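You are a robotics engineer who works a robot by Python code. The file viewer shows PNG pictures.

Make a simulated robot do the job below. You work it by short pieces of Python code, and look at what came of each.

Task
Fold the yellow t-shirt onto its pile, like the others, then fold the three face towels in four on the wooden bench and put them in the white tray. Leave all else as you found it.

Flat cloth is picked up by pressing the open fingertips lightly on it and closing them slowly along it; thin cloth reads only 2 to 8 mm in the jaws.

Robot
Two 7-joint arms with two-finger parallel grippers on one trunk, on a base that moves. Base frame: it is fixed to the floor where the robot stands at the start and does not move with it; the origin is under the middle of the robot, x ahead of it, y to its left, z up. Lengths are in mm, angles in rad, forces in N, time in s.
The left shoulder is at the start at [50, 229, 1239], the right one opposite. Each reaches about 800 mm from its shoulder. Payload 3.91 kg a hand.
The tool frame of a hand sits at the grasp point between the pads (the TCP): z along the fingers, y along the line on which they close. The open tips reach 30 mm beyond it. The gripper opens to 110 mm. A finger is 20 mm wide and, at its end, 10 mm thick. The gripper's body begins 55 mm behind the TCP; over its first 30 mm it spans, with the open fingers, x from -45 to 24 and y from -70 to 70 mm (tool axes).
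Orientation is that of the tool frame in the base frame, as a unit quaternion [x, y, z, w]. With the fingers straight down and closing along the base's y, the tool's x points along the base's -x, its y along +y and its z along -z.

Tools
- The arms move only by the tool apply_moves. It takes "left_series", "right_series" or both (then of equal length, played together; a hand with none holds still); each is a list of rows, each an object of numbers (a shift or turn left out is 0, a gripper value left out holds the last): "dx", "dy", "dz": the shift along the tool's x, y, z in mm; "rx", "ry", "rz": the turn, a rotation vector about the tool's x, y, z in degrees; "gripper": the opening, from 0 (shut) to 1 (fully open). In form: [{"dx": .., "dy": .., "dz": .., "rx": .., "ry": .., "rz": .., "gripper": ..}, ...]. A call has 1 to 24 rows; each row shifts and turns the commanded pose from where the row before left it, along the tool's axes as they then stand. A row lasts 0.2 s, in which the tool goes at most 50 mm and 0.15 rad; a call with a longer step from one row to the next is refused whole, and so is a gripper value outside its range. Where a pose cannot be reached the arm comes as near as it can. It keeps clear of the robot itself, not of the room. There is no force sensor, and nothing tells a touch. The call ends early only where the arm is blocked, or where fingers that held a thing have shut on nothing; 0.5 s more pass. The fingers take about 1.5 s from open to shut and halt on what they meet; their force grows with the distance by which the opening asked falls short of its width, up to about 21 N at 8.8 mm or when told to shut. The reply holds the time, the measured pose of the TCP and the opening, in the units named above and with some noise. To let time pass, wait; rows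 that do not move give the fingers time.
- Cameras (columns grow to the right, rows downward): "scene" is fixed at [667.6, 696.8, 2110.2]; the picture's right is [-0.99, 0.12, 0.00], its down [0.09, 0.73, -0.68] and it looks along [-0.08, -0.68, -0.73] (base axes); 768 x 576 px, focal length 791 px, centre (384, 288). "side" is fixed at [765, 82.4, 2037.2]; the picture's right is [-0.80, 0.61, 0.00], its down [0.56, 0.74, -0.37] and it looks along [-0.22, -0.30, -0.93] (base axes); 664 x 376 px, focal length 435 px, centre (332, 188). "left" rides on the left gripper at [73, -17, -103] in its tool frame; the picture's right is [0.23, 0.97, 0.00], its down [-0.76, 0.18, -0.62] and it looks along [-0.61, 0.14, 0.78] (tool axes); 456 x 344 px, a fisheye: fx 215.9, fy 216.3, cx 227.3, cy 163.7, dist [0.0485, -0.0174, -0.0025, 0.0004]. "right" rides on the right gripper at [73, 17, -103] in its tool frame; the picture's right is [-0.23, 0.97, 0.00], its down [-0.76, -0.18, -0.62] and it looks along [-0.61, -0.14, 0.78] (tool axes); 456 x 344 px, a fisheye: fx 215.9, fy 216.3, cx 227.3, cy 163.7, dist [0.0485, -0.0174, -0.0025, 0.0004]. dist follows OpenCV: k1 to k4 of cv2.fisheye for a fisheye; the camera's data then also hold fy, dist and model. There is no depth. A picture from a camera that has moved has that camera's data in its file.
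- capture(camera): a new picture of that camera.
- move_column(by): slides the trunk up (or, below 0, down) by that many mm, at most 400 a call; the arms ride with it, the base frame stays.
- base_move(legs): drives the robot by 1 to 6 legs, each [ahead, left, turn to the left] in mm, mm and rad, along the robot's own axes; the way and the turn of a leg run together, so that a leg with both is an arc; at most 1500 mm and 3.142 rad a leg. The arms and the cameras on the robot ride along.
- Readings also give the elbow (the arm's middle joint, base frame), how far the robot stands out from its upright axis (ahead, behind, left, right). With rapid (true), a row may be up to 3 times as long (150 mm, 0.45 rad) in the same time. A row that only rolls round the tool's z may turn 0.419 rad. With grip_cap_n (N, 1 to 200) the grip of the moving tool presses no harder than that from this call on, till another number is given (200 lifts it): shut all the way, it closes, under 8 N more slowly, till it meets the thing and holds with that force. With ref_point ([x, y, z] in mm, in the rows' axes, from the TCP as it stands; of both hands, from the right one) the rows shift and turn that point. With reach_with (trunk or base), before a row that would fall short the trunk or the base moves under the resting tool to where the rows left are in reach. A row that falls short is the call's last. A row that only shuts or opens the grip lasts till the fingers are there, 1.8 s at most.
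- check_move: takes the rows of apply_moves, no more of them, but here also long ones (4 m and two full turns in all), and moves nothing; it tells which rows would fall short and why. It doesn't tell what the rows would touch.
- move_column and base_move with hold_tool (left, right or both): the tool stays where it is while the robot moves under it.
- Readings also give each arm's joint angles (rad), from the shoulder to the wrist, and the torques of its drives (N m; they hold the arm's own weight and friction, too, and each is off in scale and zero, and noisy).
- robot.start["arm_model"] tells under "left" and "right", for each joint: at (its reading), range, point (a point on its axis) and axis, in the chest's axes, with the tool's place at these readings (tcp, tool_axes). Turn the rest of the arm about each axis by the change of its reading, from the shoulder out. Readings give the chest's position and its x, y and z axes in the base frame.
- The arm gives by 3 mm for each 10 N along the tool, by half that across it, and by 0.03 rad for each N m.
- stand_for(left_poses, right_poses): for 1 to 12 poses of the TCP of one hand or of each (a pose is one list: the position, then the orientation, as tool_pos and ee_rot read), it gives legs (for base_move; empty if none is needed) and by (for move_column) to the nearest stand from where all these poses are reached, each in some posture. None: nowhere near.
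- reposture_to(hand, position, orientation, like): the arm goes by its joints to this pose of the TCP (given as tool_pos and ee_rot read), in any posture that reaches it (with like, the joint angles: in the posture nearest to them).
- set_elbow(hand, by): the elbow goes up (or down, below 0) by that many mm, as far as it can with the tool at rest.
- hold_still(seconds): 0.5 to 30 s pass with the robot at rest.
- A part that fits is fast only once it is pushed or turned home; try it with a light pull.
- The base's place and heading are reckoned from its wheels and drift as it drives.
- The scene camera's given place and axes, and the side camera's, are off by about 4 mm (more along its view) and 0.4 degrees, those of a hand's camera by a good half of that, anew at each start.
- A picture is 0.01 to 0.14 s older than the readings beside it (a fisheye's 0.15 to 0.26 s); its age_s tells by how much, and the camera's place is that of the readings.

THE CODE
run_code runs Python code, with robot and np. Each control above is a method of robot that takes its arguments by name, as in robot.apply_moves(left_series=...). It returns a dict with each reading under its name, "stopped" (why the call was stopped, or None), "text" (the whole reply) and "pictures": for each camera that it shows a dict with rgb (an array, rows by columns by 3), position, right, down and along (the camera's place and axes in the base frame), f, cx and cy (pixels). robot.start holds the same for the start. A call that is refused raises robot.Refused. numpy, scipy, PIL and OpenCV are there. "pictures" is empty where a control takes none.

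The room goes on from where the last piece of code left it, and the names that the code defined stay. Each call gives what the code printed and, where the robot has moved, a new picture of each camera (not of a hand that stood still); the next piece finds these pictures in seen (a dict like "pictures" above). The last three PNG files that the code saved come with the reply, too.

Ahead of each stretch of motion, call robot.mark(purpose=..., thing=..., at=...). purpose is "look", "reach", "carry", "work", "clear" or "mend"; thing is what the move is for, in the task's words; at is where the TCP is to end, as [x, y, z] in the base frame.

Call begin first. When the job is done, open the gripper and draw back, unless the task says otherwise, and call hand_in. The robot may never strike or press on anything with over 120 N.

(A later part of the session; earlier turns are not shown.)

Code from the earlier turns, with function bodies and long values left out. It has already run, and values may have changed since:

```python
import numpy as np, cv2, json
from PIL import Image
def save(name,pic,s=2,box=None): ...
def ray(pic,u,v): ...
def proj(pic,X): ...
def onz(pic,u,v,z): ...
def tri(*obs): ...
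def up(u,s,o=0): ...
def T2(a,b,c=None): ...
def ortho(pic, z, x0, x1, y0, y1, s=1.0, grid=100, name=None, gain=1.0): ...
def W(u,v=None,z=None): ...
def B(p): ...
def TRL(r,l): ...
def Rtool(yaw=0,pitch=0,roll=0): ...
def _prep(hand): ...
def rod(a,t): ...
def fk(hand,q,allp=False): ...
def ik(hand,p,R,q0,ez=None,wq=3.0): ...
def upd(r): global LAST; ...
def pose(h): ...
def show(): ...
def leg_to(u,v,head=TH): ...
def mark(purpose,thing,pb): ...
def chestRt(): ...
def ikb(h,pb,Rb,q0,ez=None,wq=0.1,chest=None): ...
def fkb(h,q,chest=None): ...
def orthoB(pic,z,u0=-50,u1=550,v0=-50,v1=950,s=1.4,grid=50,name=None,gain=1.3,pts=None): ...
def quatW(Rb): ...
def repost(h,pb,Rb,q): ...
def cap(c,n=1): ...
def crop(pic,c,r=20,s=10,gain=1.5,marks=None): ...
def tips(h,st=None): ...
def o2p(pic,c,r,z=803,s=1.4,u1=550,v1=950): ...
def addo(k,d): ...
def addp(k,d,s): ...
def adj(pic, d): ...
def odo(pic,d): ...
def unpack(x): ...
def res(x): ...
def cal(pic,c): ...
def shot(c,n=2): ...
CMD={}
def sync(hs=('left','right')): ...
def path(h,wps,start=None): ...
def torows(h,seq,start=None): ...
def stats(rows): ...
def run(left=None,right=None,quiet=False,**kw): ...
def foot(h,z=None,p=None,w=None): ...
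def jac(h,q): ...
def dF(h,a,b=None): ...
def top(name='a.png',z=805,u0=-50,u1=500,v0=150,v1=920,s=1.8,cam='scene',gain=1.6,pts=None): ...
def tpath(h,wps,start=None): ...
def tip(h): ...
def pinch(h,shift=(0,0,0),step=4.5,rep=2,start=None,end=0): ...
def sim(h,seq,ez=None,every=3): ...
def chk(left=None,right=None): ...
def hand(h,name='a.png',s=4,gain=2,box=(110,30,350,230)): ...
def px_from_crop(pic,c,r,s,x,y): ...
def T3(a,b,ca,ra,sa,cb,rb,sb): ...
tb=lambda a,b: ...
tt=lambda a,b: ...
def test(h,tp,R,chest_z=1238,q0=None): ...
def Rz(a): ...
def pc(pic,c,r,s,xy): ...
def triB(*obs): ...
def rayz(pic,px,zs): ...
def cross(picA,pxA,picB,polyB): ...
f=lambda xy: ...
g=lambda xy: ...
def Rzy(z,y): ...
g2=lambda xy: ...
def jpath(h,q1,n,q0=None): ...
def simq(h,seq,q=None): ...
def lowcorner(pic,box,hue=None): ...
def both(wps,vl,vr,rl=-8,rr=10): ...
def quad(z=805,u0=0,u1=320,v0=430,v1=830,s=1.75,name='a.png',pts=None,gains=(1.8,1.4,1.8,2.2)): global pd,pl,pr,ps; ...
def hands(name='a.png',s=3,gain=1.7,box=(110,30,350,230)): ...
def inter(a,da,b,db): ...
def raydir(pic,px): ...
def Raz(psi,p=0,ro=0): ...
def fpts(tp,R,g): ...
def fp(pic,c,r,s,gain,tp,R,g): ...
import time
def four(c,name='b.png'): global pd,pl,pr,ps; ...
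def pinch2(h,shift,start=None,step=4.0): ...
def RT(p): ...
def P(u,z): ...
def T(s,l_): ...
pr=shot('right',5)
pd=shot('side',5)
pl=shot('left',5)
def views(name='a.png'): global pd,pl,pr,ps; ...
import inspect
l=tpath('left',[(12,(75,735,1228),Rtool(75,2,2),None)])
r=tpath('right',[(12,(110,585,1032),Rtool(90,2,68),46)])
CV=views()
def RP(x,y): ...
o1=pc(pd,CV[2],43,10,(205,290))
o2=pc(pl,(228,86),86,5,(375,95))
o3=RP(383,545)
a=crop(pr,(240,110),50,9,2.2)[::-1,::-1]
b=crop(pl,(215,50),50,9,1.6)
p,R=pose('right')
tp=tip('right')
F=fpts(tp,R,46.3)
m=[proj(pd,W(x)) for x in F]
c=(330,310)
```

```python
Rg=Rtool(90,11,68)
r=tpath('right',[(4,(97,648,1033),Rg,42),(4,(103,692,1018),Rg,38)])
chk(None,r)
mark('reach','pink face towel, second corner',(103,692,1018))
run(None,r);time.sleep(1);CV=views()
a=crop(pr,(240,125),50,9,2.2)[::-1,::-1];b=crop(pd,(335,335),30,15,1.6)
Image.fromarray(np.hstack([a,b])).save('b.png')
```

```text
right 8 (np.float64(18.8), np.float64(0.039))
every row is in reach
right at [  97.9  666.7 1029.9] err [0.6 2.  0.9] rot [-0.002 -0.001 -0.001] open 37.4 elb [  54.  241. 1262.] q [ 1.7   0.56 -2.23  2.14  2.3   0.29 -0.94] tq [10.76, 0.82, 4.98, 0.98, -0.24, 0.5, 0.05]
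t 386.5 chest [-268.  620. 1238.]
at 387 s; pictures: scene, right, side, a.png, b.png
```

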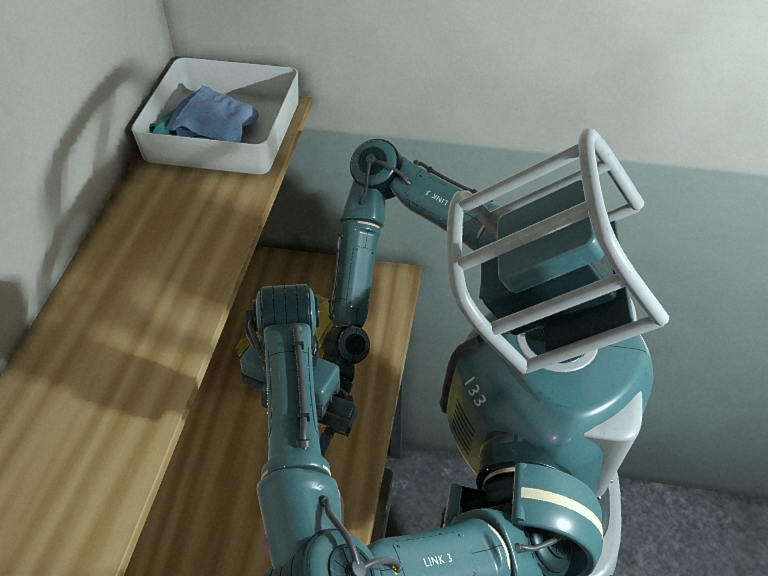

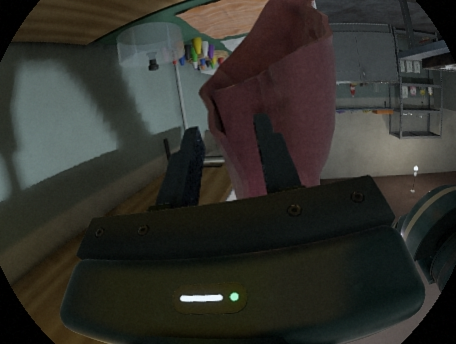

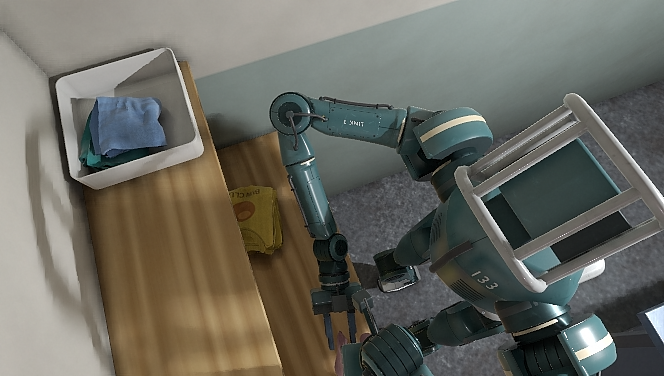

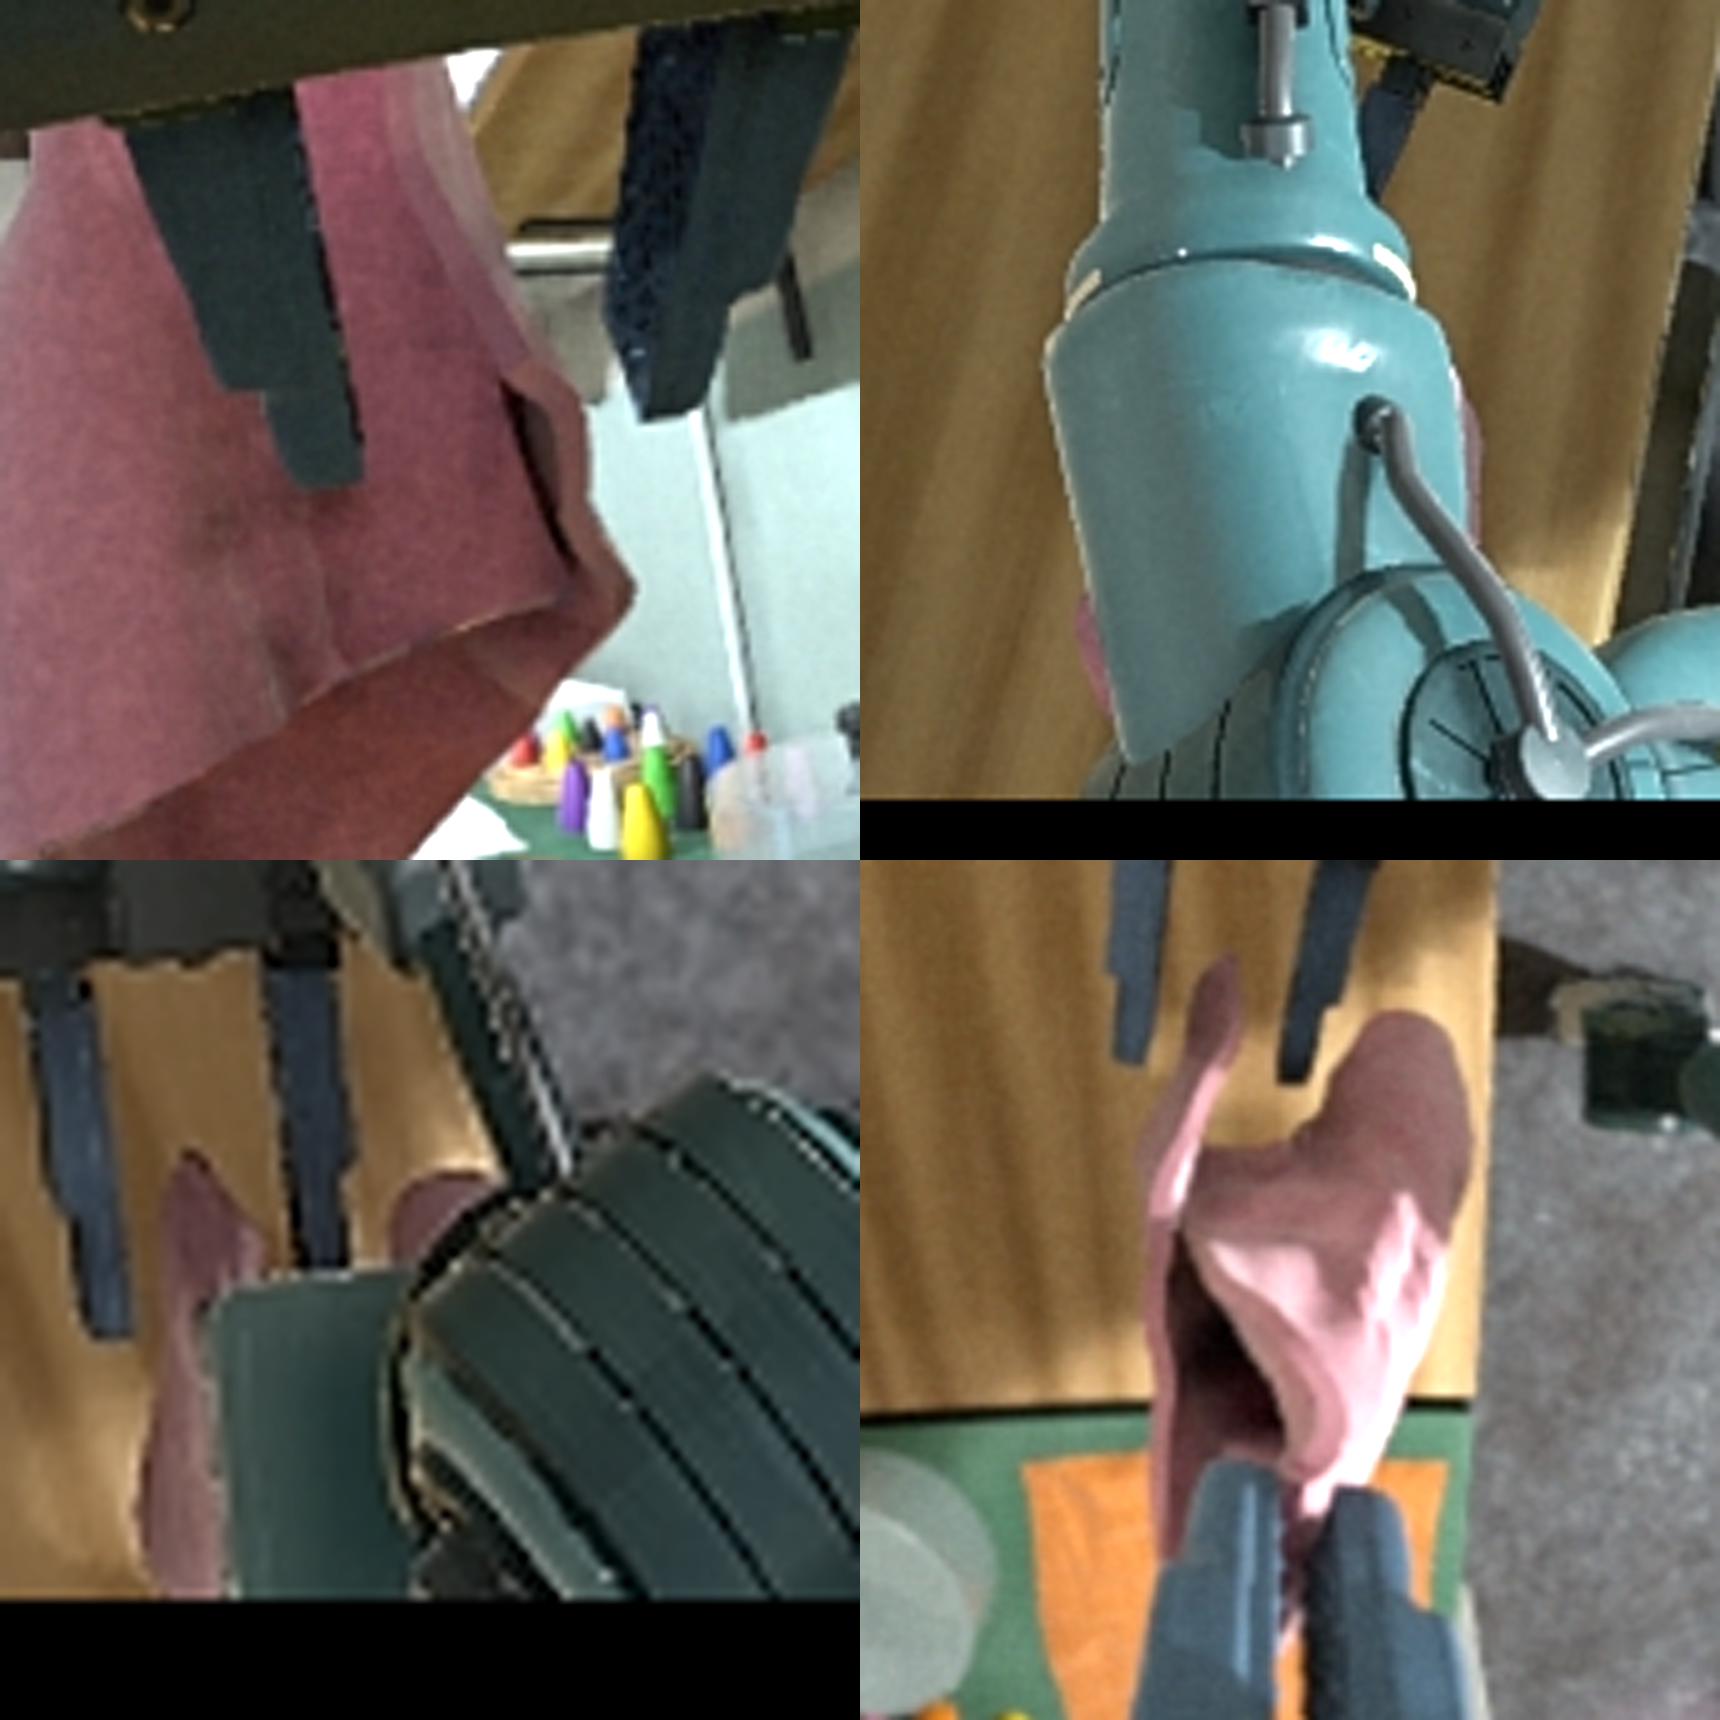

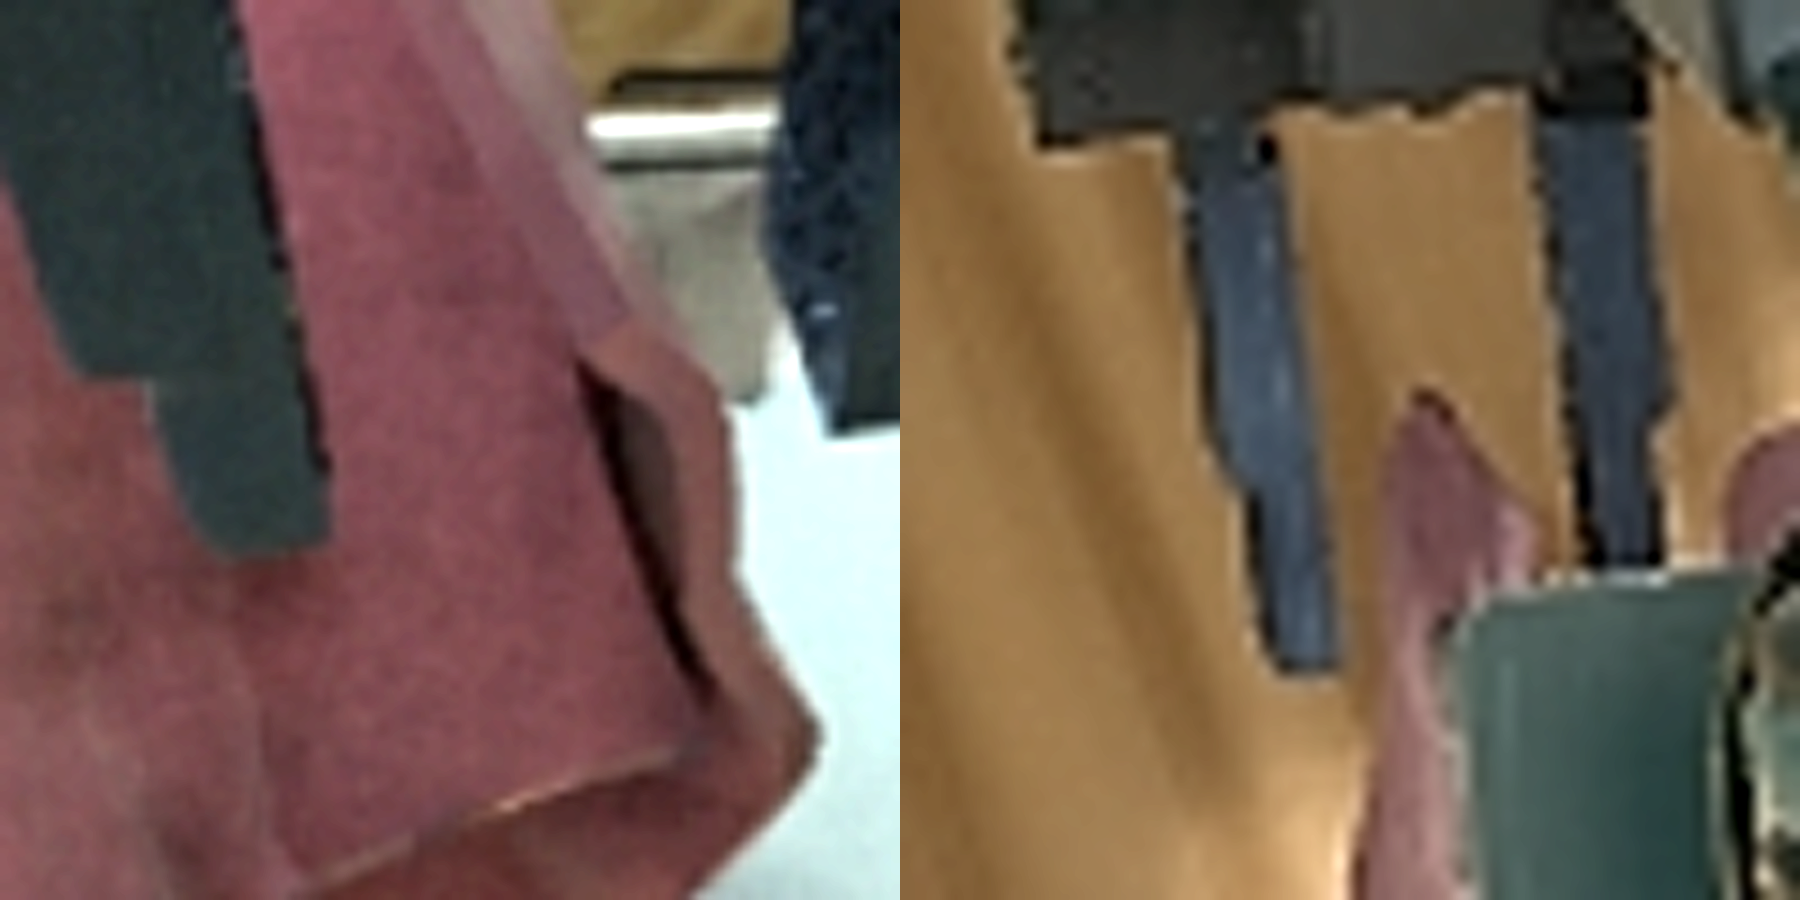

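```python
p,R=pose('right');tp=tip('right')
o1=pc(pd,CV[2],43,10,(190+18,290+17));o2=pc(pl,(228,86),86,5,(370,93));o3=RP(503,378)
for oo in[(o1,o3),(o2,o3),(o1,o2,o3)]:
    X,e=triB(*oo);print(X,e,'tool',(R.T@(X-tp)).round(1))
# left camera bias on right fingertips
F=fpts(tp,R,37.4);m=[proj(pl,W(x)) for x in F]
m2=[proj(pr,W(x)) for x in F]
Image.fromarray(np.hstack([crop(pl,(215,40),30,15,1.6,marks=m),crop(pr,(230,130),50,9,2.4,marks=m2)[::-1,::-1]])).save('a.png')
```

```text
[  97.1  663.2 1015.8] [3.1, 3.1] tool [ 14.4   1.1 -28.1]
[  97.8  672.7 1017.4] [1.1, 1.1] tool [  9.3   2.  -20. ]
[  98.1  667.7 1017. ] [5.8, 4.6, 2.9] tool [ 11.6   0.8 -24.3]
at 387 s; pictures: a.png
```

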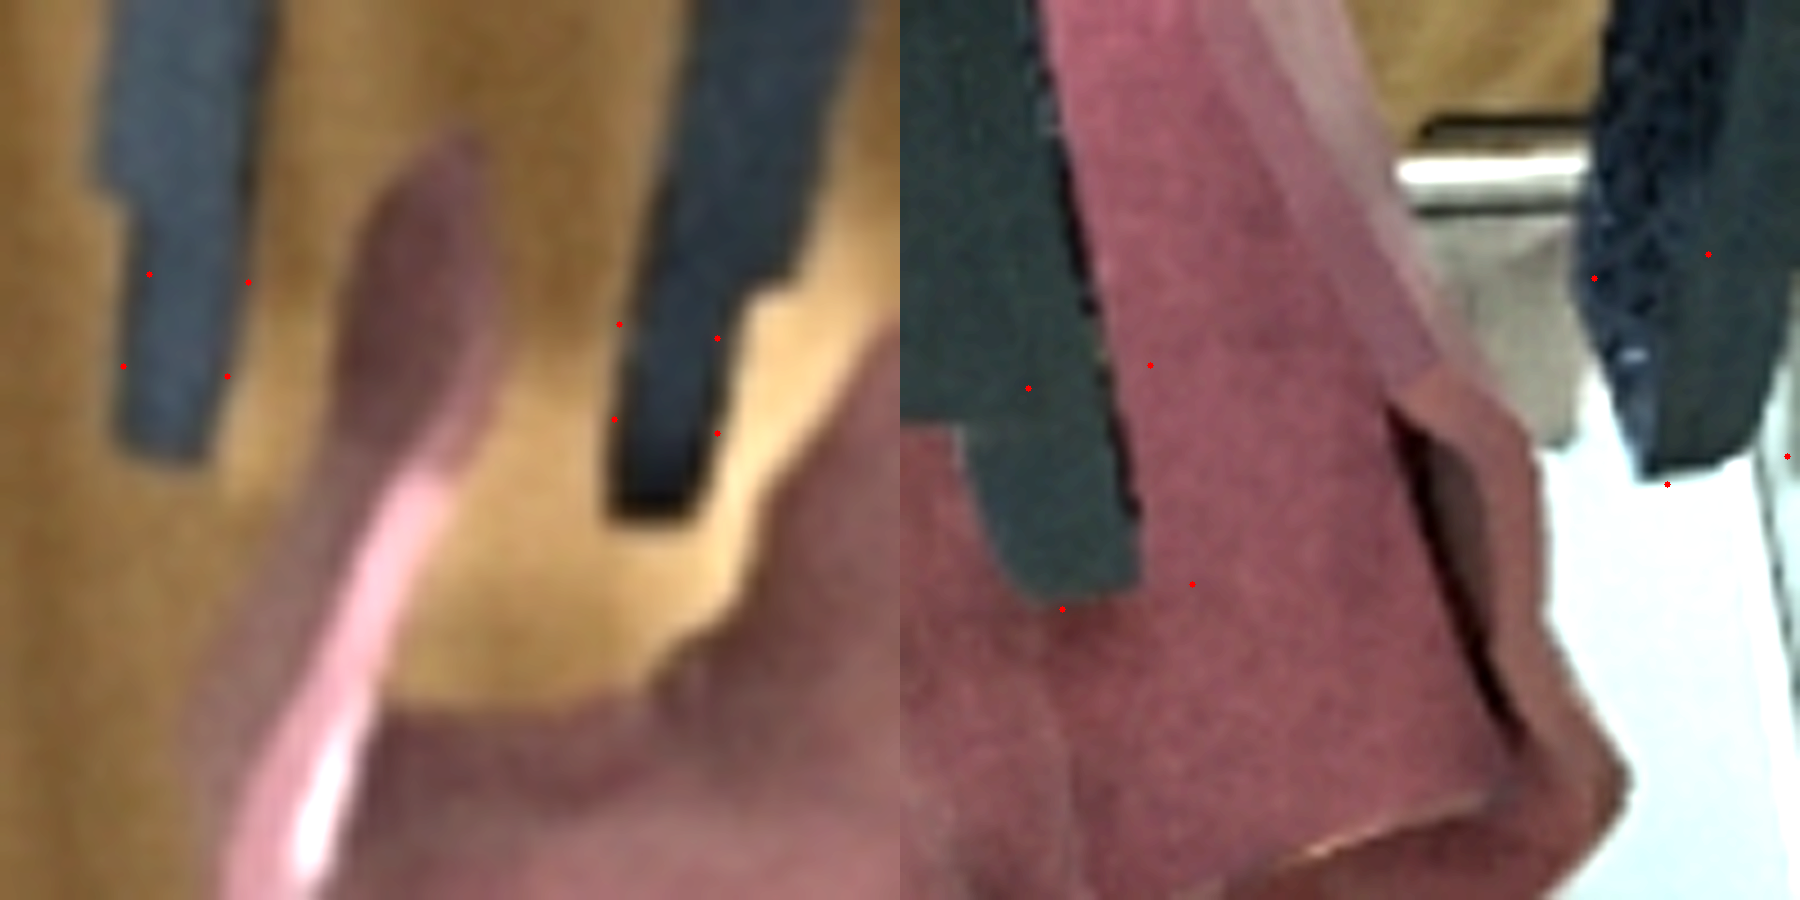

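```python
p,R,g=CMD['right']
r0=[[p,R,x] for x in(28,18,8,0,0,0,0)]
r0=[[p+[0,0,0.02*(i%2)],R,x] for i,(p,R,x) in enumerate(r0)]
N=24
l=[];r=[]
a0=CMD['left'][0]+30*CMD['left'][1][:,2];b0=p+30*R[:,2]
m0=(a0+b0)/2;d0=a0-b0;L0=np.linalg.norm(d0);th0=np.arctan2(d0[1],d0[2])
m1=np.array([62,582,1090.])
for i in range(1,N+1):
    t=i/N;s=t*t*(3-2*t);sy=min(1,i/22)
    m=m0+(m1-m0)*s+[0,0,22*np.sin(np.pi*s)]
    th=th0+(np.pi/2-th0)*s;L=L0+(232-L0)*max(0,(t-.6)/.4)
    du=d0[0]*(1-s);h=np.sqrt(L*L-du*du);d=np.array([du,h*np.sin(th),h*np.cos(th)])
    Rl=Rtool(75-165*sy,2+3*s,2-10*s);Rr=Rtool(90,11-6*s,68-60*s)
    l.append([m+d/2-30*Rl[:,2],Rl,0]);r.append([m-d/2-30*Rr[:,2],Rr,0])
chk(l,r);sim('left',l,every=6);sim('right',r,every=4)
mark('reach','pink face towel, second corner',b0)
run(None,r0)
Image.fromarray(np.hstack([crop(shot('left'),(215,50),50,9,1.6),crop(shot('right'),(230,130),50,9,2.4)[::-1,::-1]])).save('a.png')
```

```text
left 24 (np.float64(12.5), np.float64(0.131))
right 24 (np.float64(15.3), np.float64(0.066))
every row is in reach
left 5 [ 2.26  0.65 -1.63  1.98  2.17 -1.68  1.87] 0.0 elb [ -17. 1021. 1401.] wr [  63.  735. 1446.]
left 11 [ 2.1   0.7  -1.52  2.08  2.07 -1.64  1.16] 0.0 elb [  -3. 1034. 1366.] wr [  55.  743. 1416.]
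left 17 [ 1.9   0.7  -1.51  2.22  1.87 -1.52  0.49] 0.0 elb [  17. 1034. 1321.] wr [  47.  736. 1347.]
left 23 [ 1.8   0.68 -1.54  2.26  1.73 -1.46  0.03] 0.0 elb [  29. 1029. 1295.] wr [  43.  729. 1307.]
right 3 [ 1.83  0.58 -2.31  2.2   2.36  0.24 -0.95] 0.0 elb [  44.  233. 1293.] wr [  60.  478. 1120.]
right 7 [ 2.15  0.59 -2.49  2.29  2.46  0.11 -0.92] 0.0 elb [  13.  227. 1368.] wr [  56.  450. 1171.]
right 11 [ 2.35  0.73 -2.47  2.35  1.9  -0.31 -0.32] 0.0 elb [ -36.  193. 1394.] wr [  52.  430. 1232.]
right 15 [ 2.51  0.76 -2.46  2.36  2.03 -0.64 -0.39] 0.0 elb [ -67.  185. 1416.] wr [  47.  426. 1277.]
right 19 [ 2.6   0.72 -2.46  2.35  2.08 -0.83 -0.41] 0.0 elb [ -80.  195. 1436.] wr [  44.  432. 1300.]
right 23 [ 2.63  0.7  -2.47  2.35  2.09 -0.9  -0.41] 0.0 elb [ -84.  200. 1444.] wr [  43.  436. 1307.]
right at [  98.   666.5 1029.8] err [0.8 1.8 0.8] rot [-0.002 -0.001 -0.001] open 3.1 elb [  54.  240. 1261.] q [ 1.7   0.56 -2.23  2.14  2.3   0.29 -0.94] tq [11.18, 0.5, 4.84, 1.2, -0.14, 0.58, 0.04]
t 389.0 chest [-268.  619. 1238.]
at 389 s; pictures: scene, right, side, a.png
```

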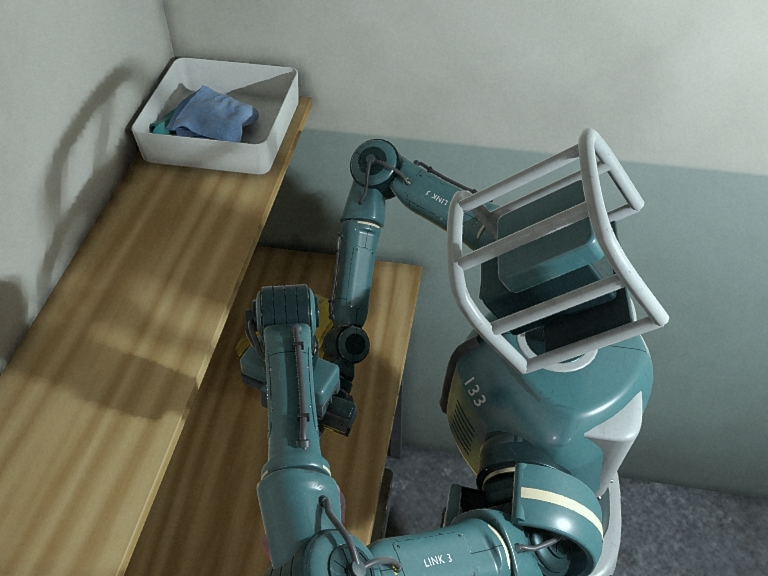

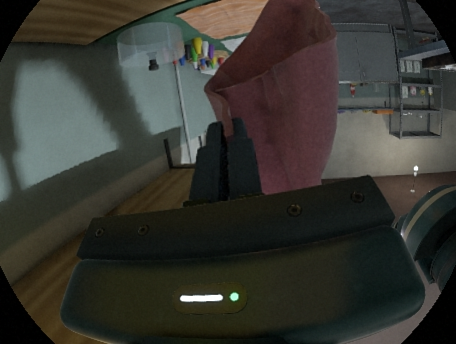

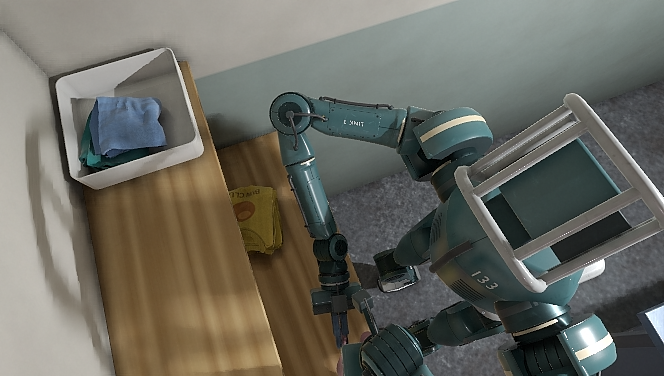

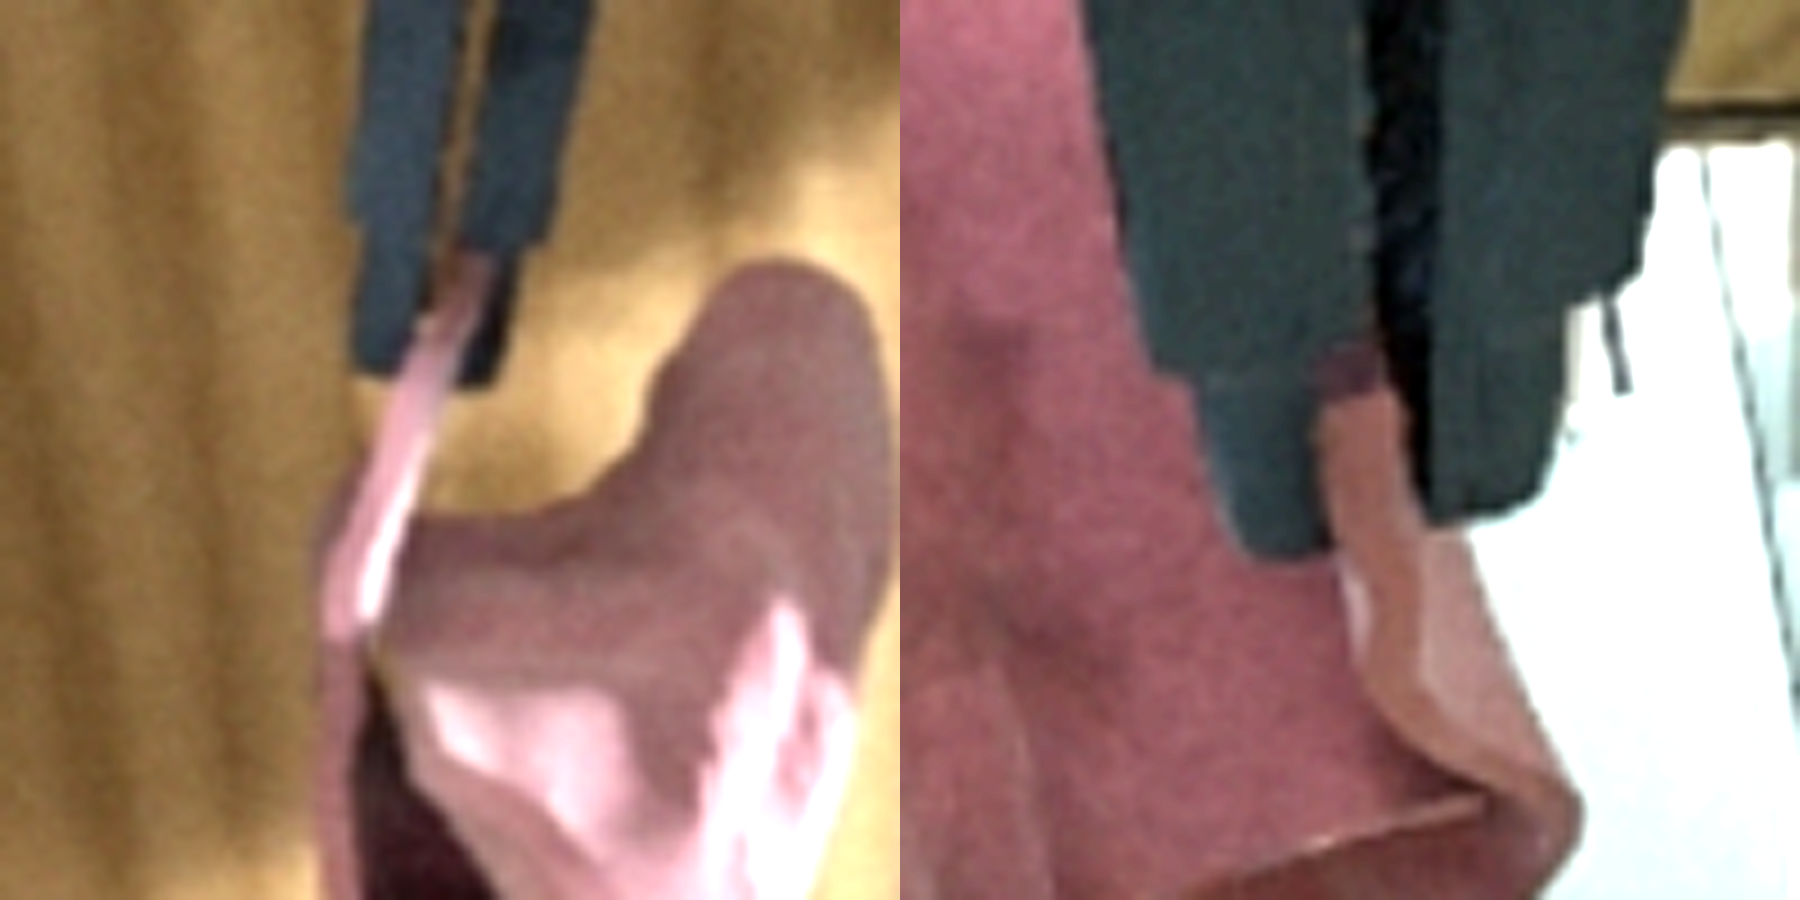

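```python
chk(l,r)
mark('work','pink face towel, spread by two corners',(62,698,1090))
run(l,r);time.sleep(2)
ps=shot('scene',3);pd=shot('side',3);pl=shot('left',3);pr=shot('right',3)
Image.fromarray(np.vstack([np.hstack([crop(pl,(228,110),100,4,1.6),crop(pr,(228,110),100,4,2.0)]),np.hstack([crop(ps,proj(ps,W([62,582,980])),100,4,1.5),crop(pd,proj(pd,W([62,582,1000])),67,6,1.4)[:800,:800]])])).save('a.png')
```

```text
left 24 (np.float64(12.5), np.float64(0.131))
right 24 (np.float64(15.3), np.float64(0.066))
every row is in reach
left at [  60.8  703.2 1116.6] err [ 1.5  1.  -3. ] rot [-0.004  0.002  0.001] open 6.0 elb [  29. 1030. 1292.] q [ 1.78  0.69 -1.54  2.26  1.72 -1.46  0.02] tq [9.96, -0.67, 5.51, -0.99, -0.15, 0.2, 0.09]
right at [  59.4  463.1 1119.5] err [-0.   1.3 -0.1] rot [ 0.004 -0.005 -0.001] open 3.1 elb [ -61.  163. 1381.] q [ 2.37  0.87 -2.15  2.35  1.92 -1.13 -0.27] tq [8.42, -2.3, 4.0, -2.16, 0.01, 0.17, -0.03]
t 394.7 chest [-268.  619. 1238.]
at 396 s; pictures: scene, right, left, side, a.png
```

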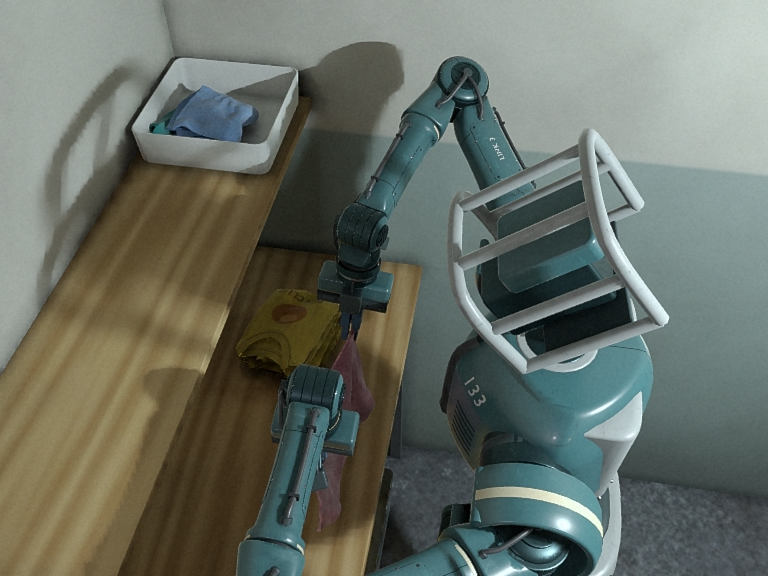

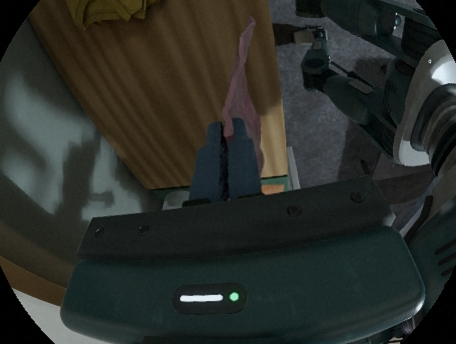

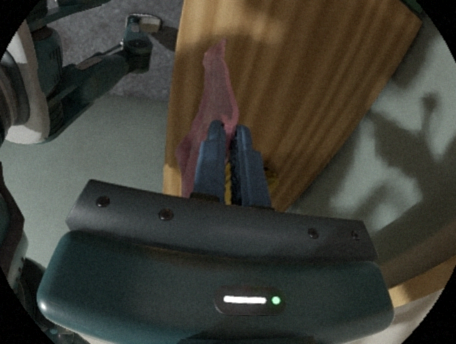

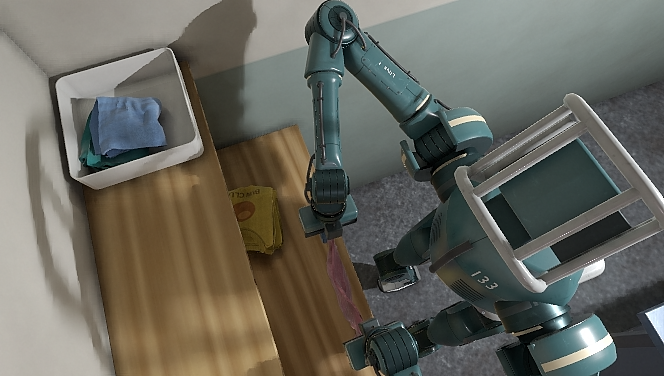

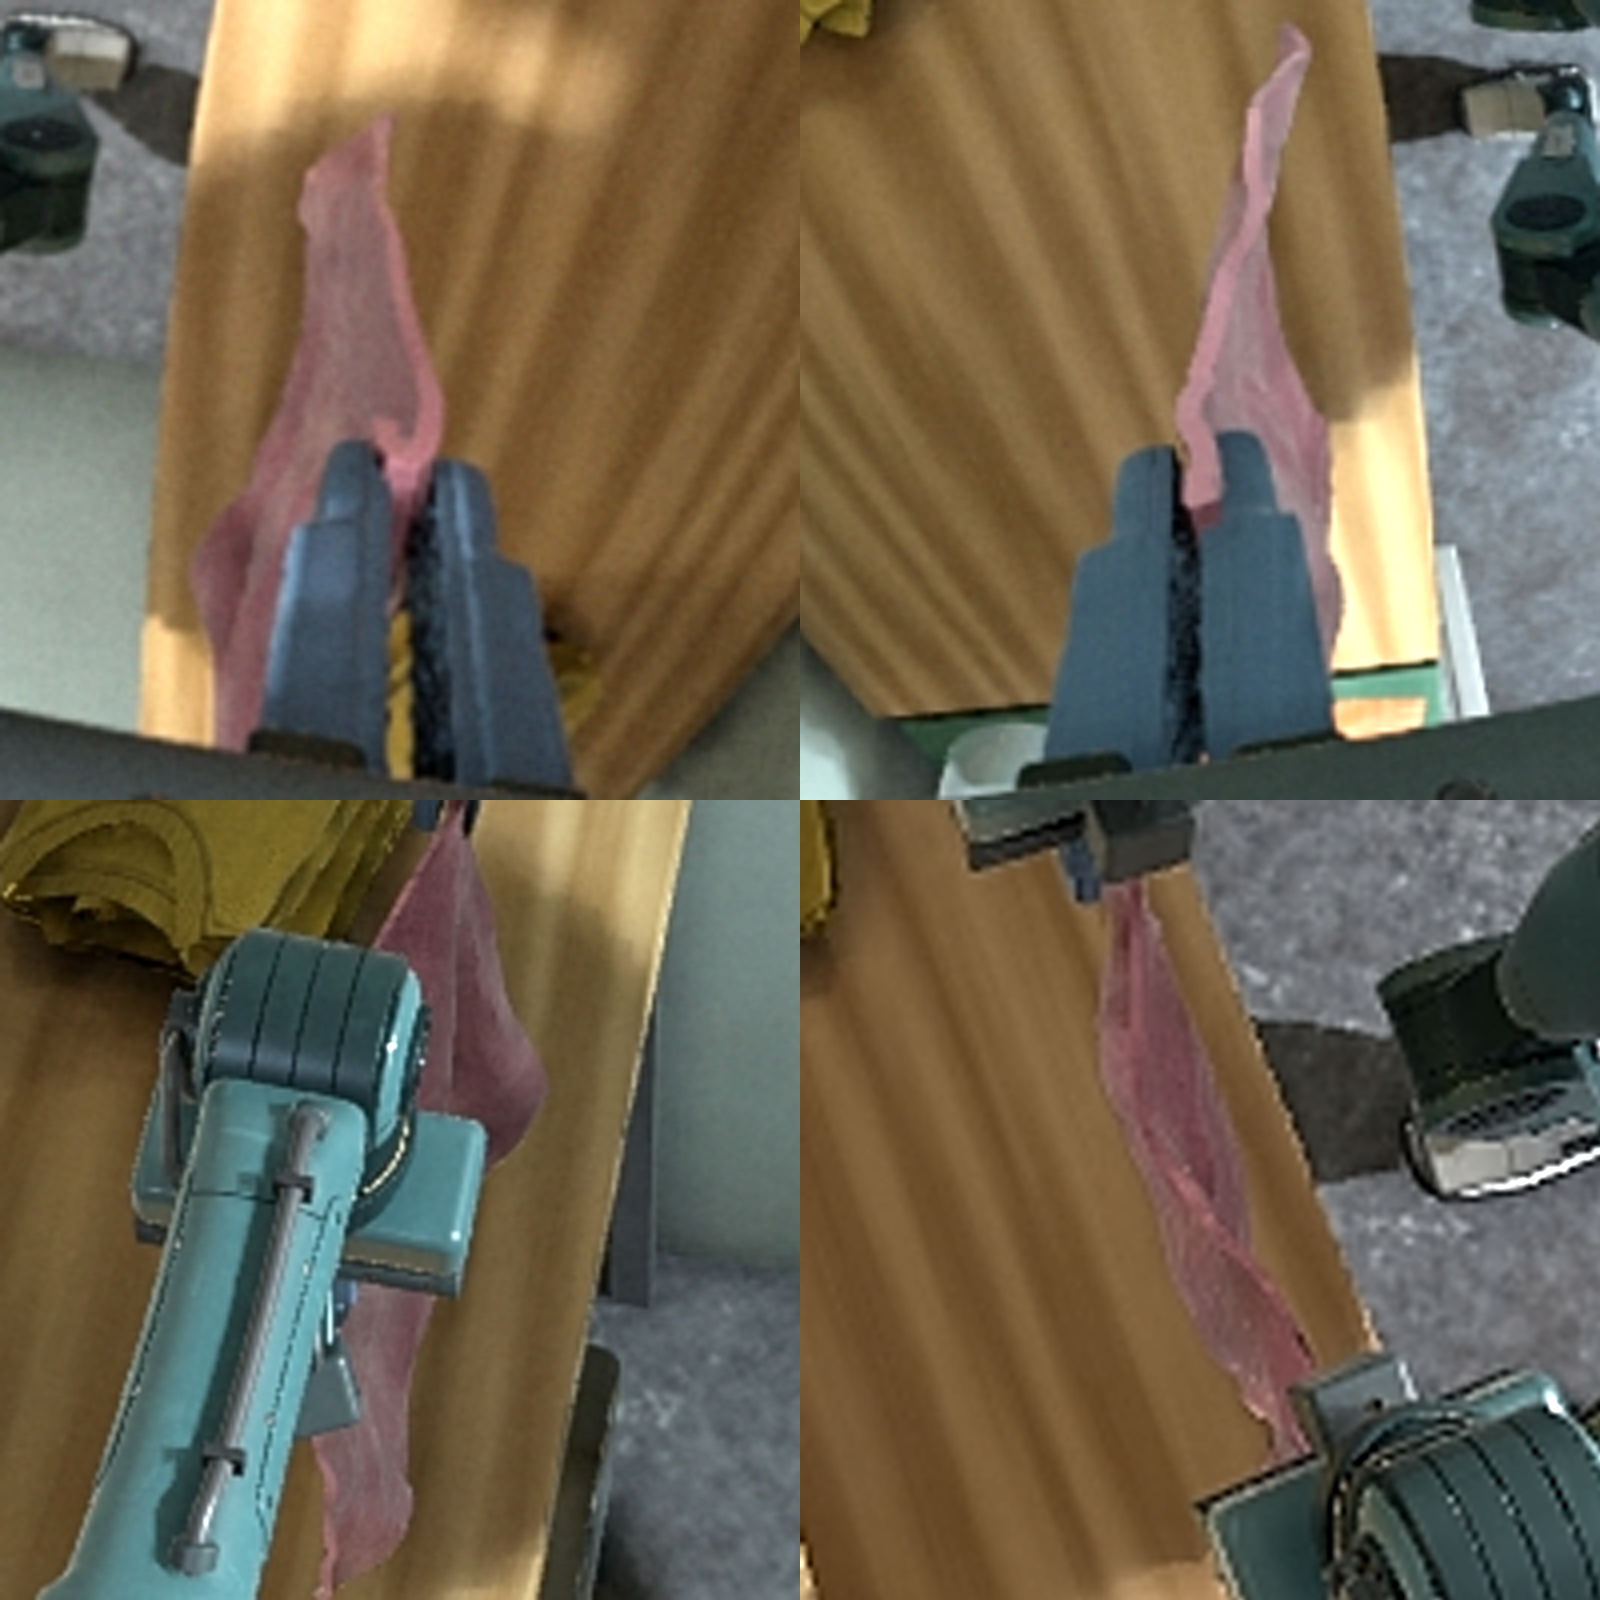

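```python
ol=pc(pl,(228,110),100,4,(388,115));orr=pc(pr,(228,110),100,4,(487,25))
print(rayz(pl,ol[1:],[830,845,860,875]),rayz(pr,orr[1:],[830,845,860,875]))
c1=proj(ps,W([62,720,850]));c2=proj(ps,W([50,460,850]));c3=proj(pd,W([62,582,980]))
print(c1,c2,c3)
Image.fromarray(np.hstack([crop(ps,c1,40,8,1.6),crop(ps,c2,40,8,1.6),crop(pd,c3,64,5,1.5)])).save('a.png')
```

```text
[[73.0, 696.0, 830.0], [71.0, 700.0, 845.0], [70.0, 703.0, 860.0], [68.0, 707.0, 875.0]] [[28.0, 438.0, 830.0], [28.0, 436.0, 845.0], [28.0, 433.0, 860.0], [28.0, 431.0, 875.0]]
[324.526 544.458] [360.431 414.525] [343.628 293.819]
at 396 s; pictures: a.png
```

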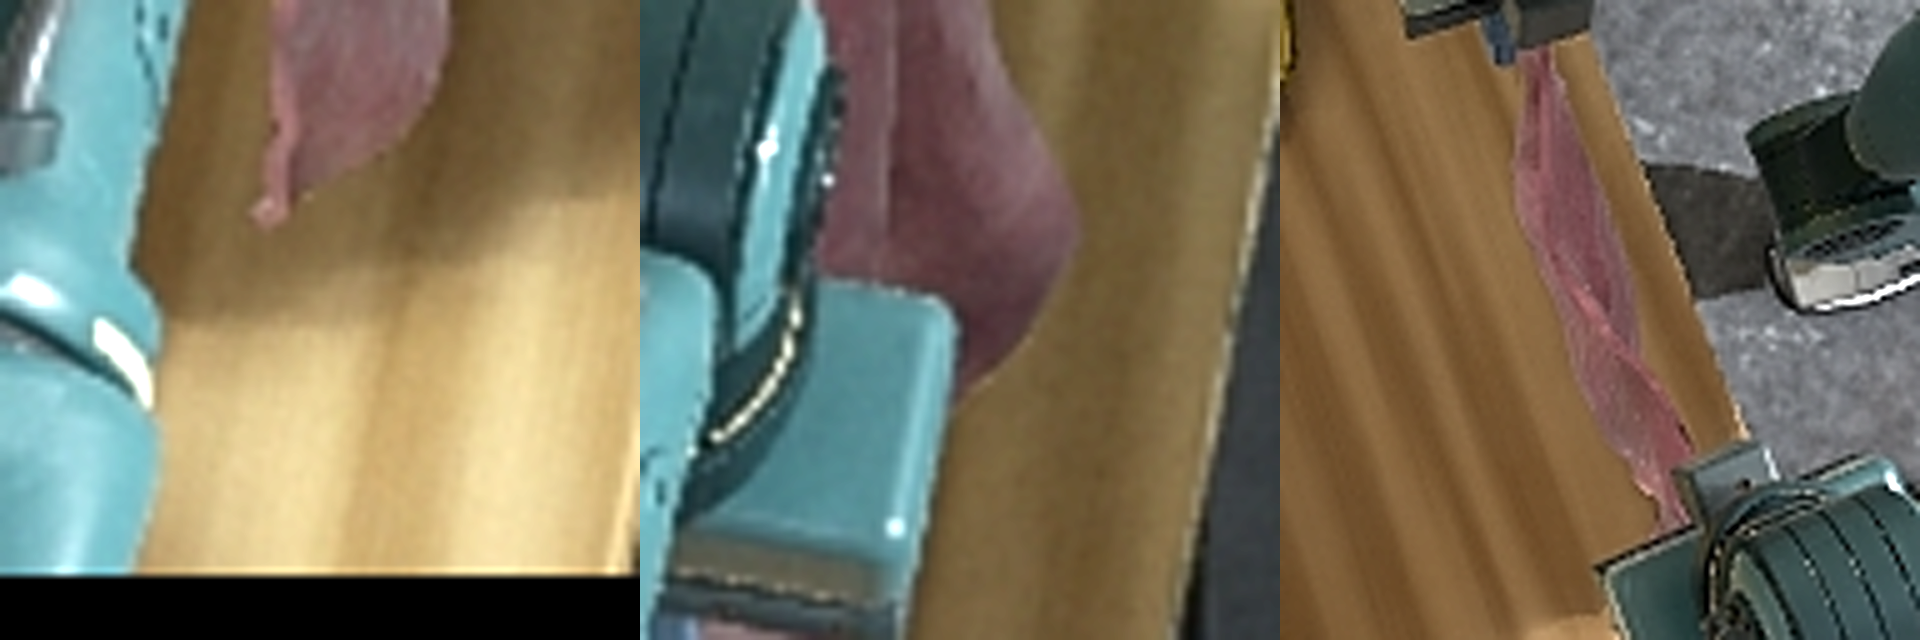

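```python
print(triB(ol,pc(ps,c1,40,8,(266,218))))
print(triB(orr,pc(ps,c2,40,8,(440,235))))
print(tip('left'),tip('right'))
print(triB(orr,pc(pl,(228,110),100,4,(195,570))))
```

```text
(array([ 71.8, 707.1, 871.3]), [3.1, 3.1])
(array([ 27.8, 434.4, 853.2]), [0.3, 0.3])
[  63.4  698.9 1087. ] [  62.1  467.4 1089.9]
(array([ 24.3, 434.3, 854.8]), [3.9, 3.9])
at 396 s; pictures: none, as the robot has not moved
```

```python
def both2(wl,wr,rl=-8,rr=8):
    l=tpath('left',[(n,(u,v,z),Rtool(-90,p,rl),None) for n,u,v,z,p in wl])
    r=tpath('right',[(n,(u,v,z),Rtool(90,p,rr),None) for n,u,v,z,p in wr])
    return l,r
l,r=both2([(5,64,706,1028,8),(3,115,706,1004,20),(4,182,706,961,31),(3,217,706,918,38)],
          [(5,66,461,1050,8),(3,121,461,1025,20),(4,190,461,981,31),(3,226,461,938,38)])
chk(l,r);sim('left',l,every=5);sim('right',r,every=5)
mark('work','pink face towel, first fold',(217,706,918))
run(l,r);time.sleep(1);quad(805,20,300,420,750,2.0)
```

```text
left 15 (np.float64(20.5), np.float64(0.07))
right 15 (np.float64(22.0), np.float64(0.07))
every row is in reach
left 4 [ 1.68  0.71 -1.65  2.34  1.47 -1.37  0.08] 0.0 elb [  28. 1036. 1263.] wr [  33.  736. 1244.]
left 9 [ 1.58  0.68 -1.79  2.24  0.97 -1.29  0.14] 0.0 elb [  35. 1029. 1235.] wr [  55.  734. 1181.]
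left 14 [ 1.4   0.61 -1.9   2.04  0.53 -1.17  0.23] 0.0 elb [  42. 1012. 1188.] wr [  82.  730. 1090.]
right 4 [ 2.3   0.88 -2.24  2.4   1.71 -1.04 -0.18] 0.0 elb [ -52.  162. 1367.] wr [  35.  431. 1266.]
right 9 [ 2.1   0.8  -2.31  2.3   1.11 -0.91  0.1 ] 0.0 elb [ -15.  179. 1341.] wr [  63.  433. 1201.]
right 14 [ 1.79  0.73 -2.3   2.11  0.57 -0.9   0.36] 0.0 elb [  22.  196. 1277.] wr [  91.  437. 1110.]
left at [199.  709.  938.6] err [ 0.4 -0.3 -2.8] rot [-0.006  0.005 -0.005] open 4.1 elb [  40. 1013. 1185.] q [ 1.39  0.62 -1.9   2.03  0.53 -1.16  0.22] tq [12.08, 1.3, 5.84, 1.3, -0.48, -0.41, 0.02]
right at [208.4 460.  961.6] err [0.8 2.2 0.2] rot [ 0.005 -0.002 -0.001] open 3.1 elb [  15.  185. 1253.] q [ 1.69  0.78 -2.17  2.1   0.57 -0.95  0.26] tq [11.23, 1.19, 4.87, 0.44, -0.58, -0.46, 0.08]
t 400.0 chest [-268.  620. 1238.]
at 400 s; pictures: scene, right, left, side, a.png
```

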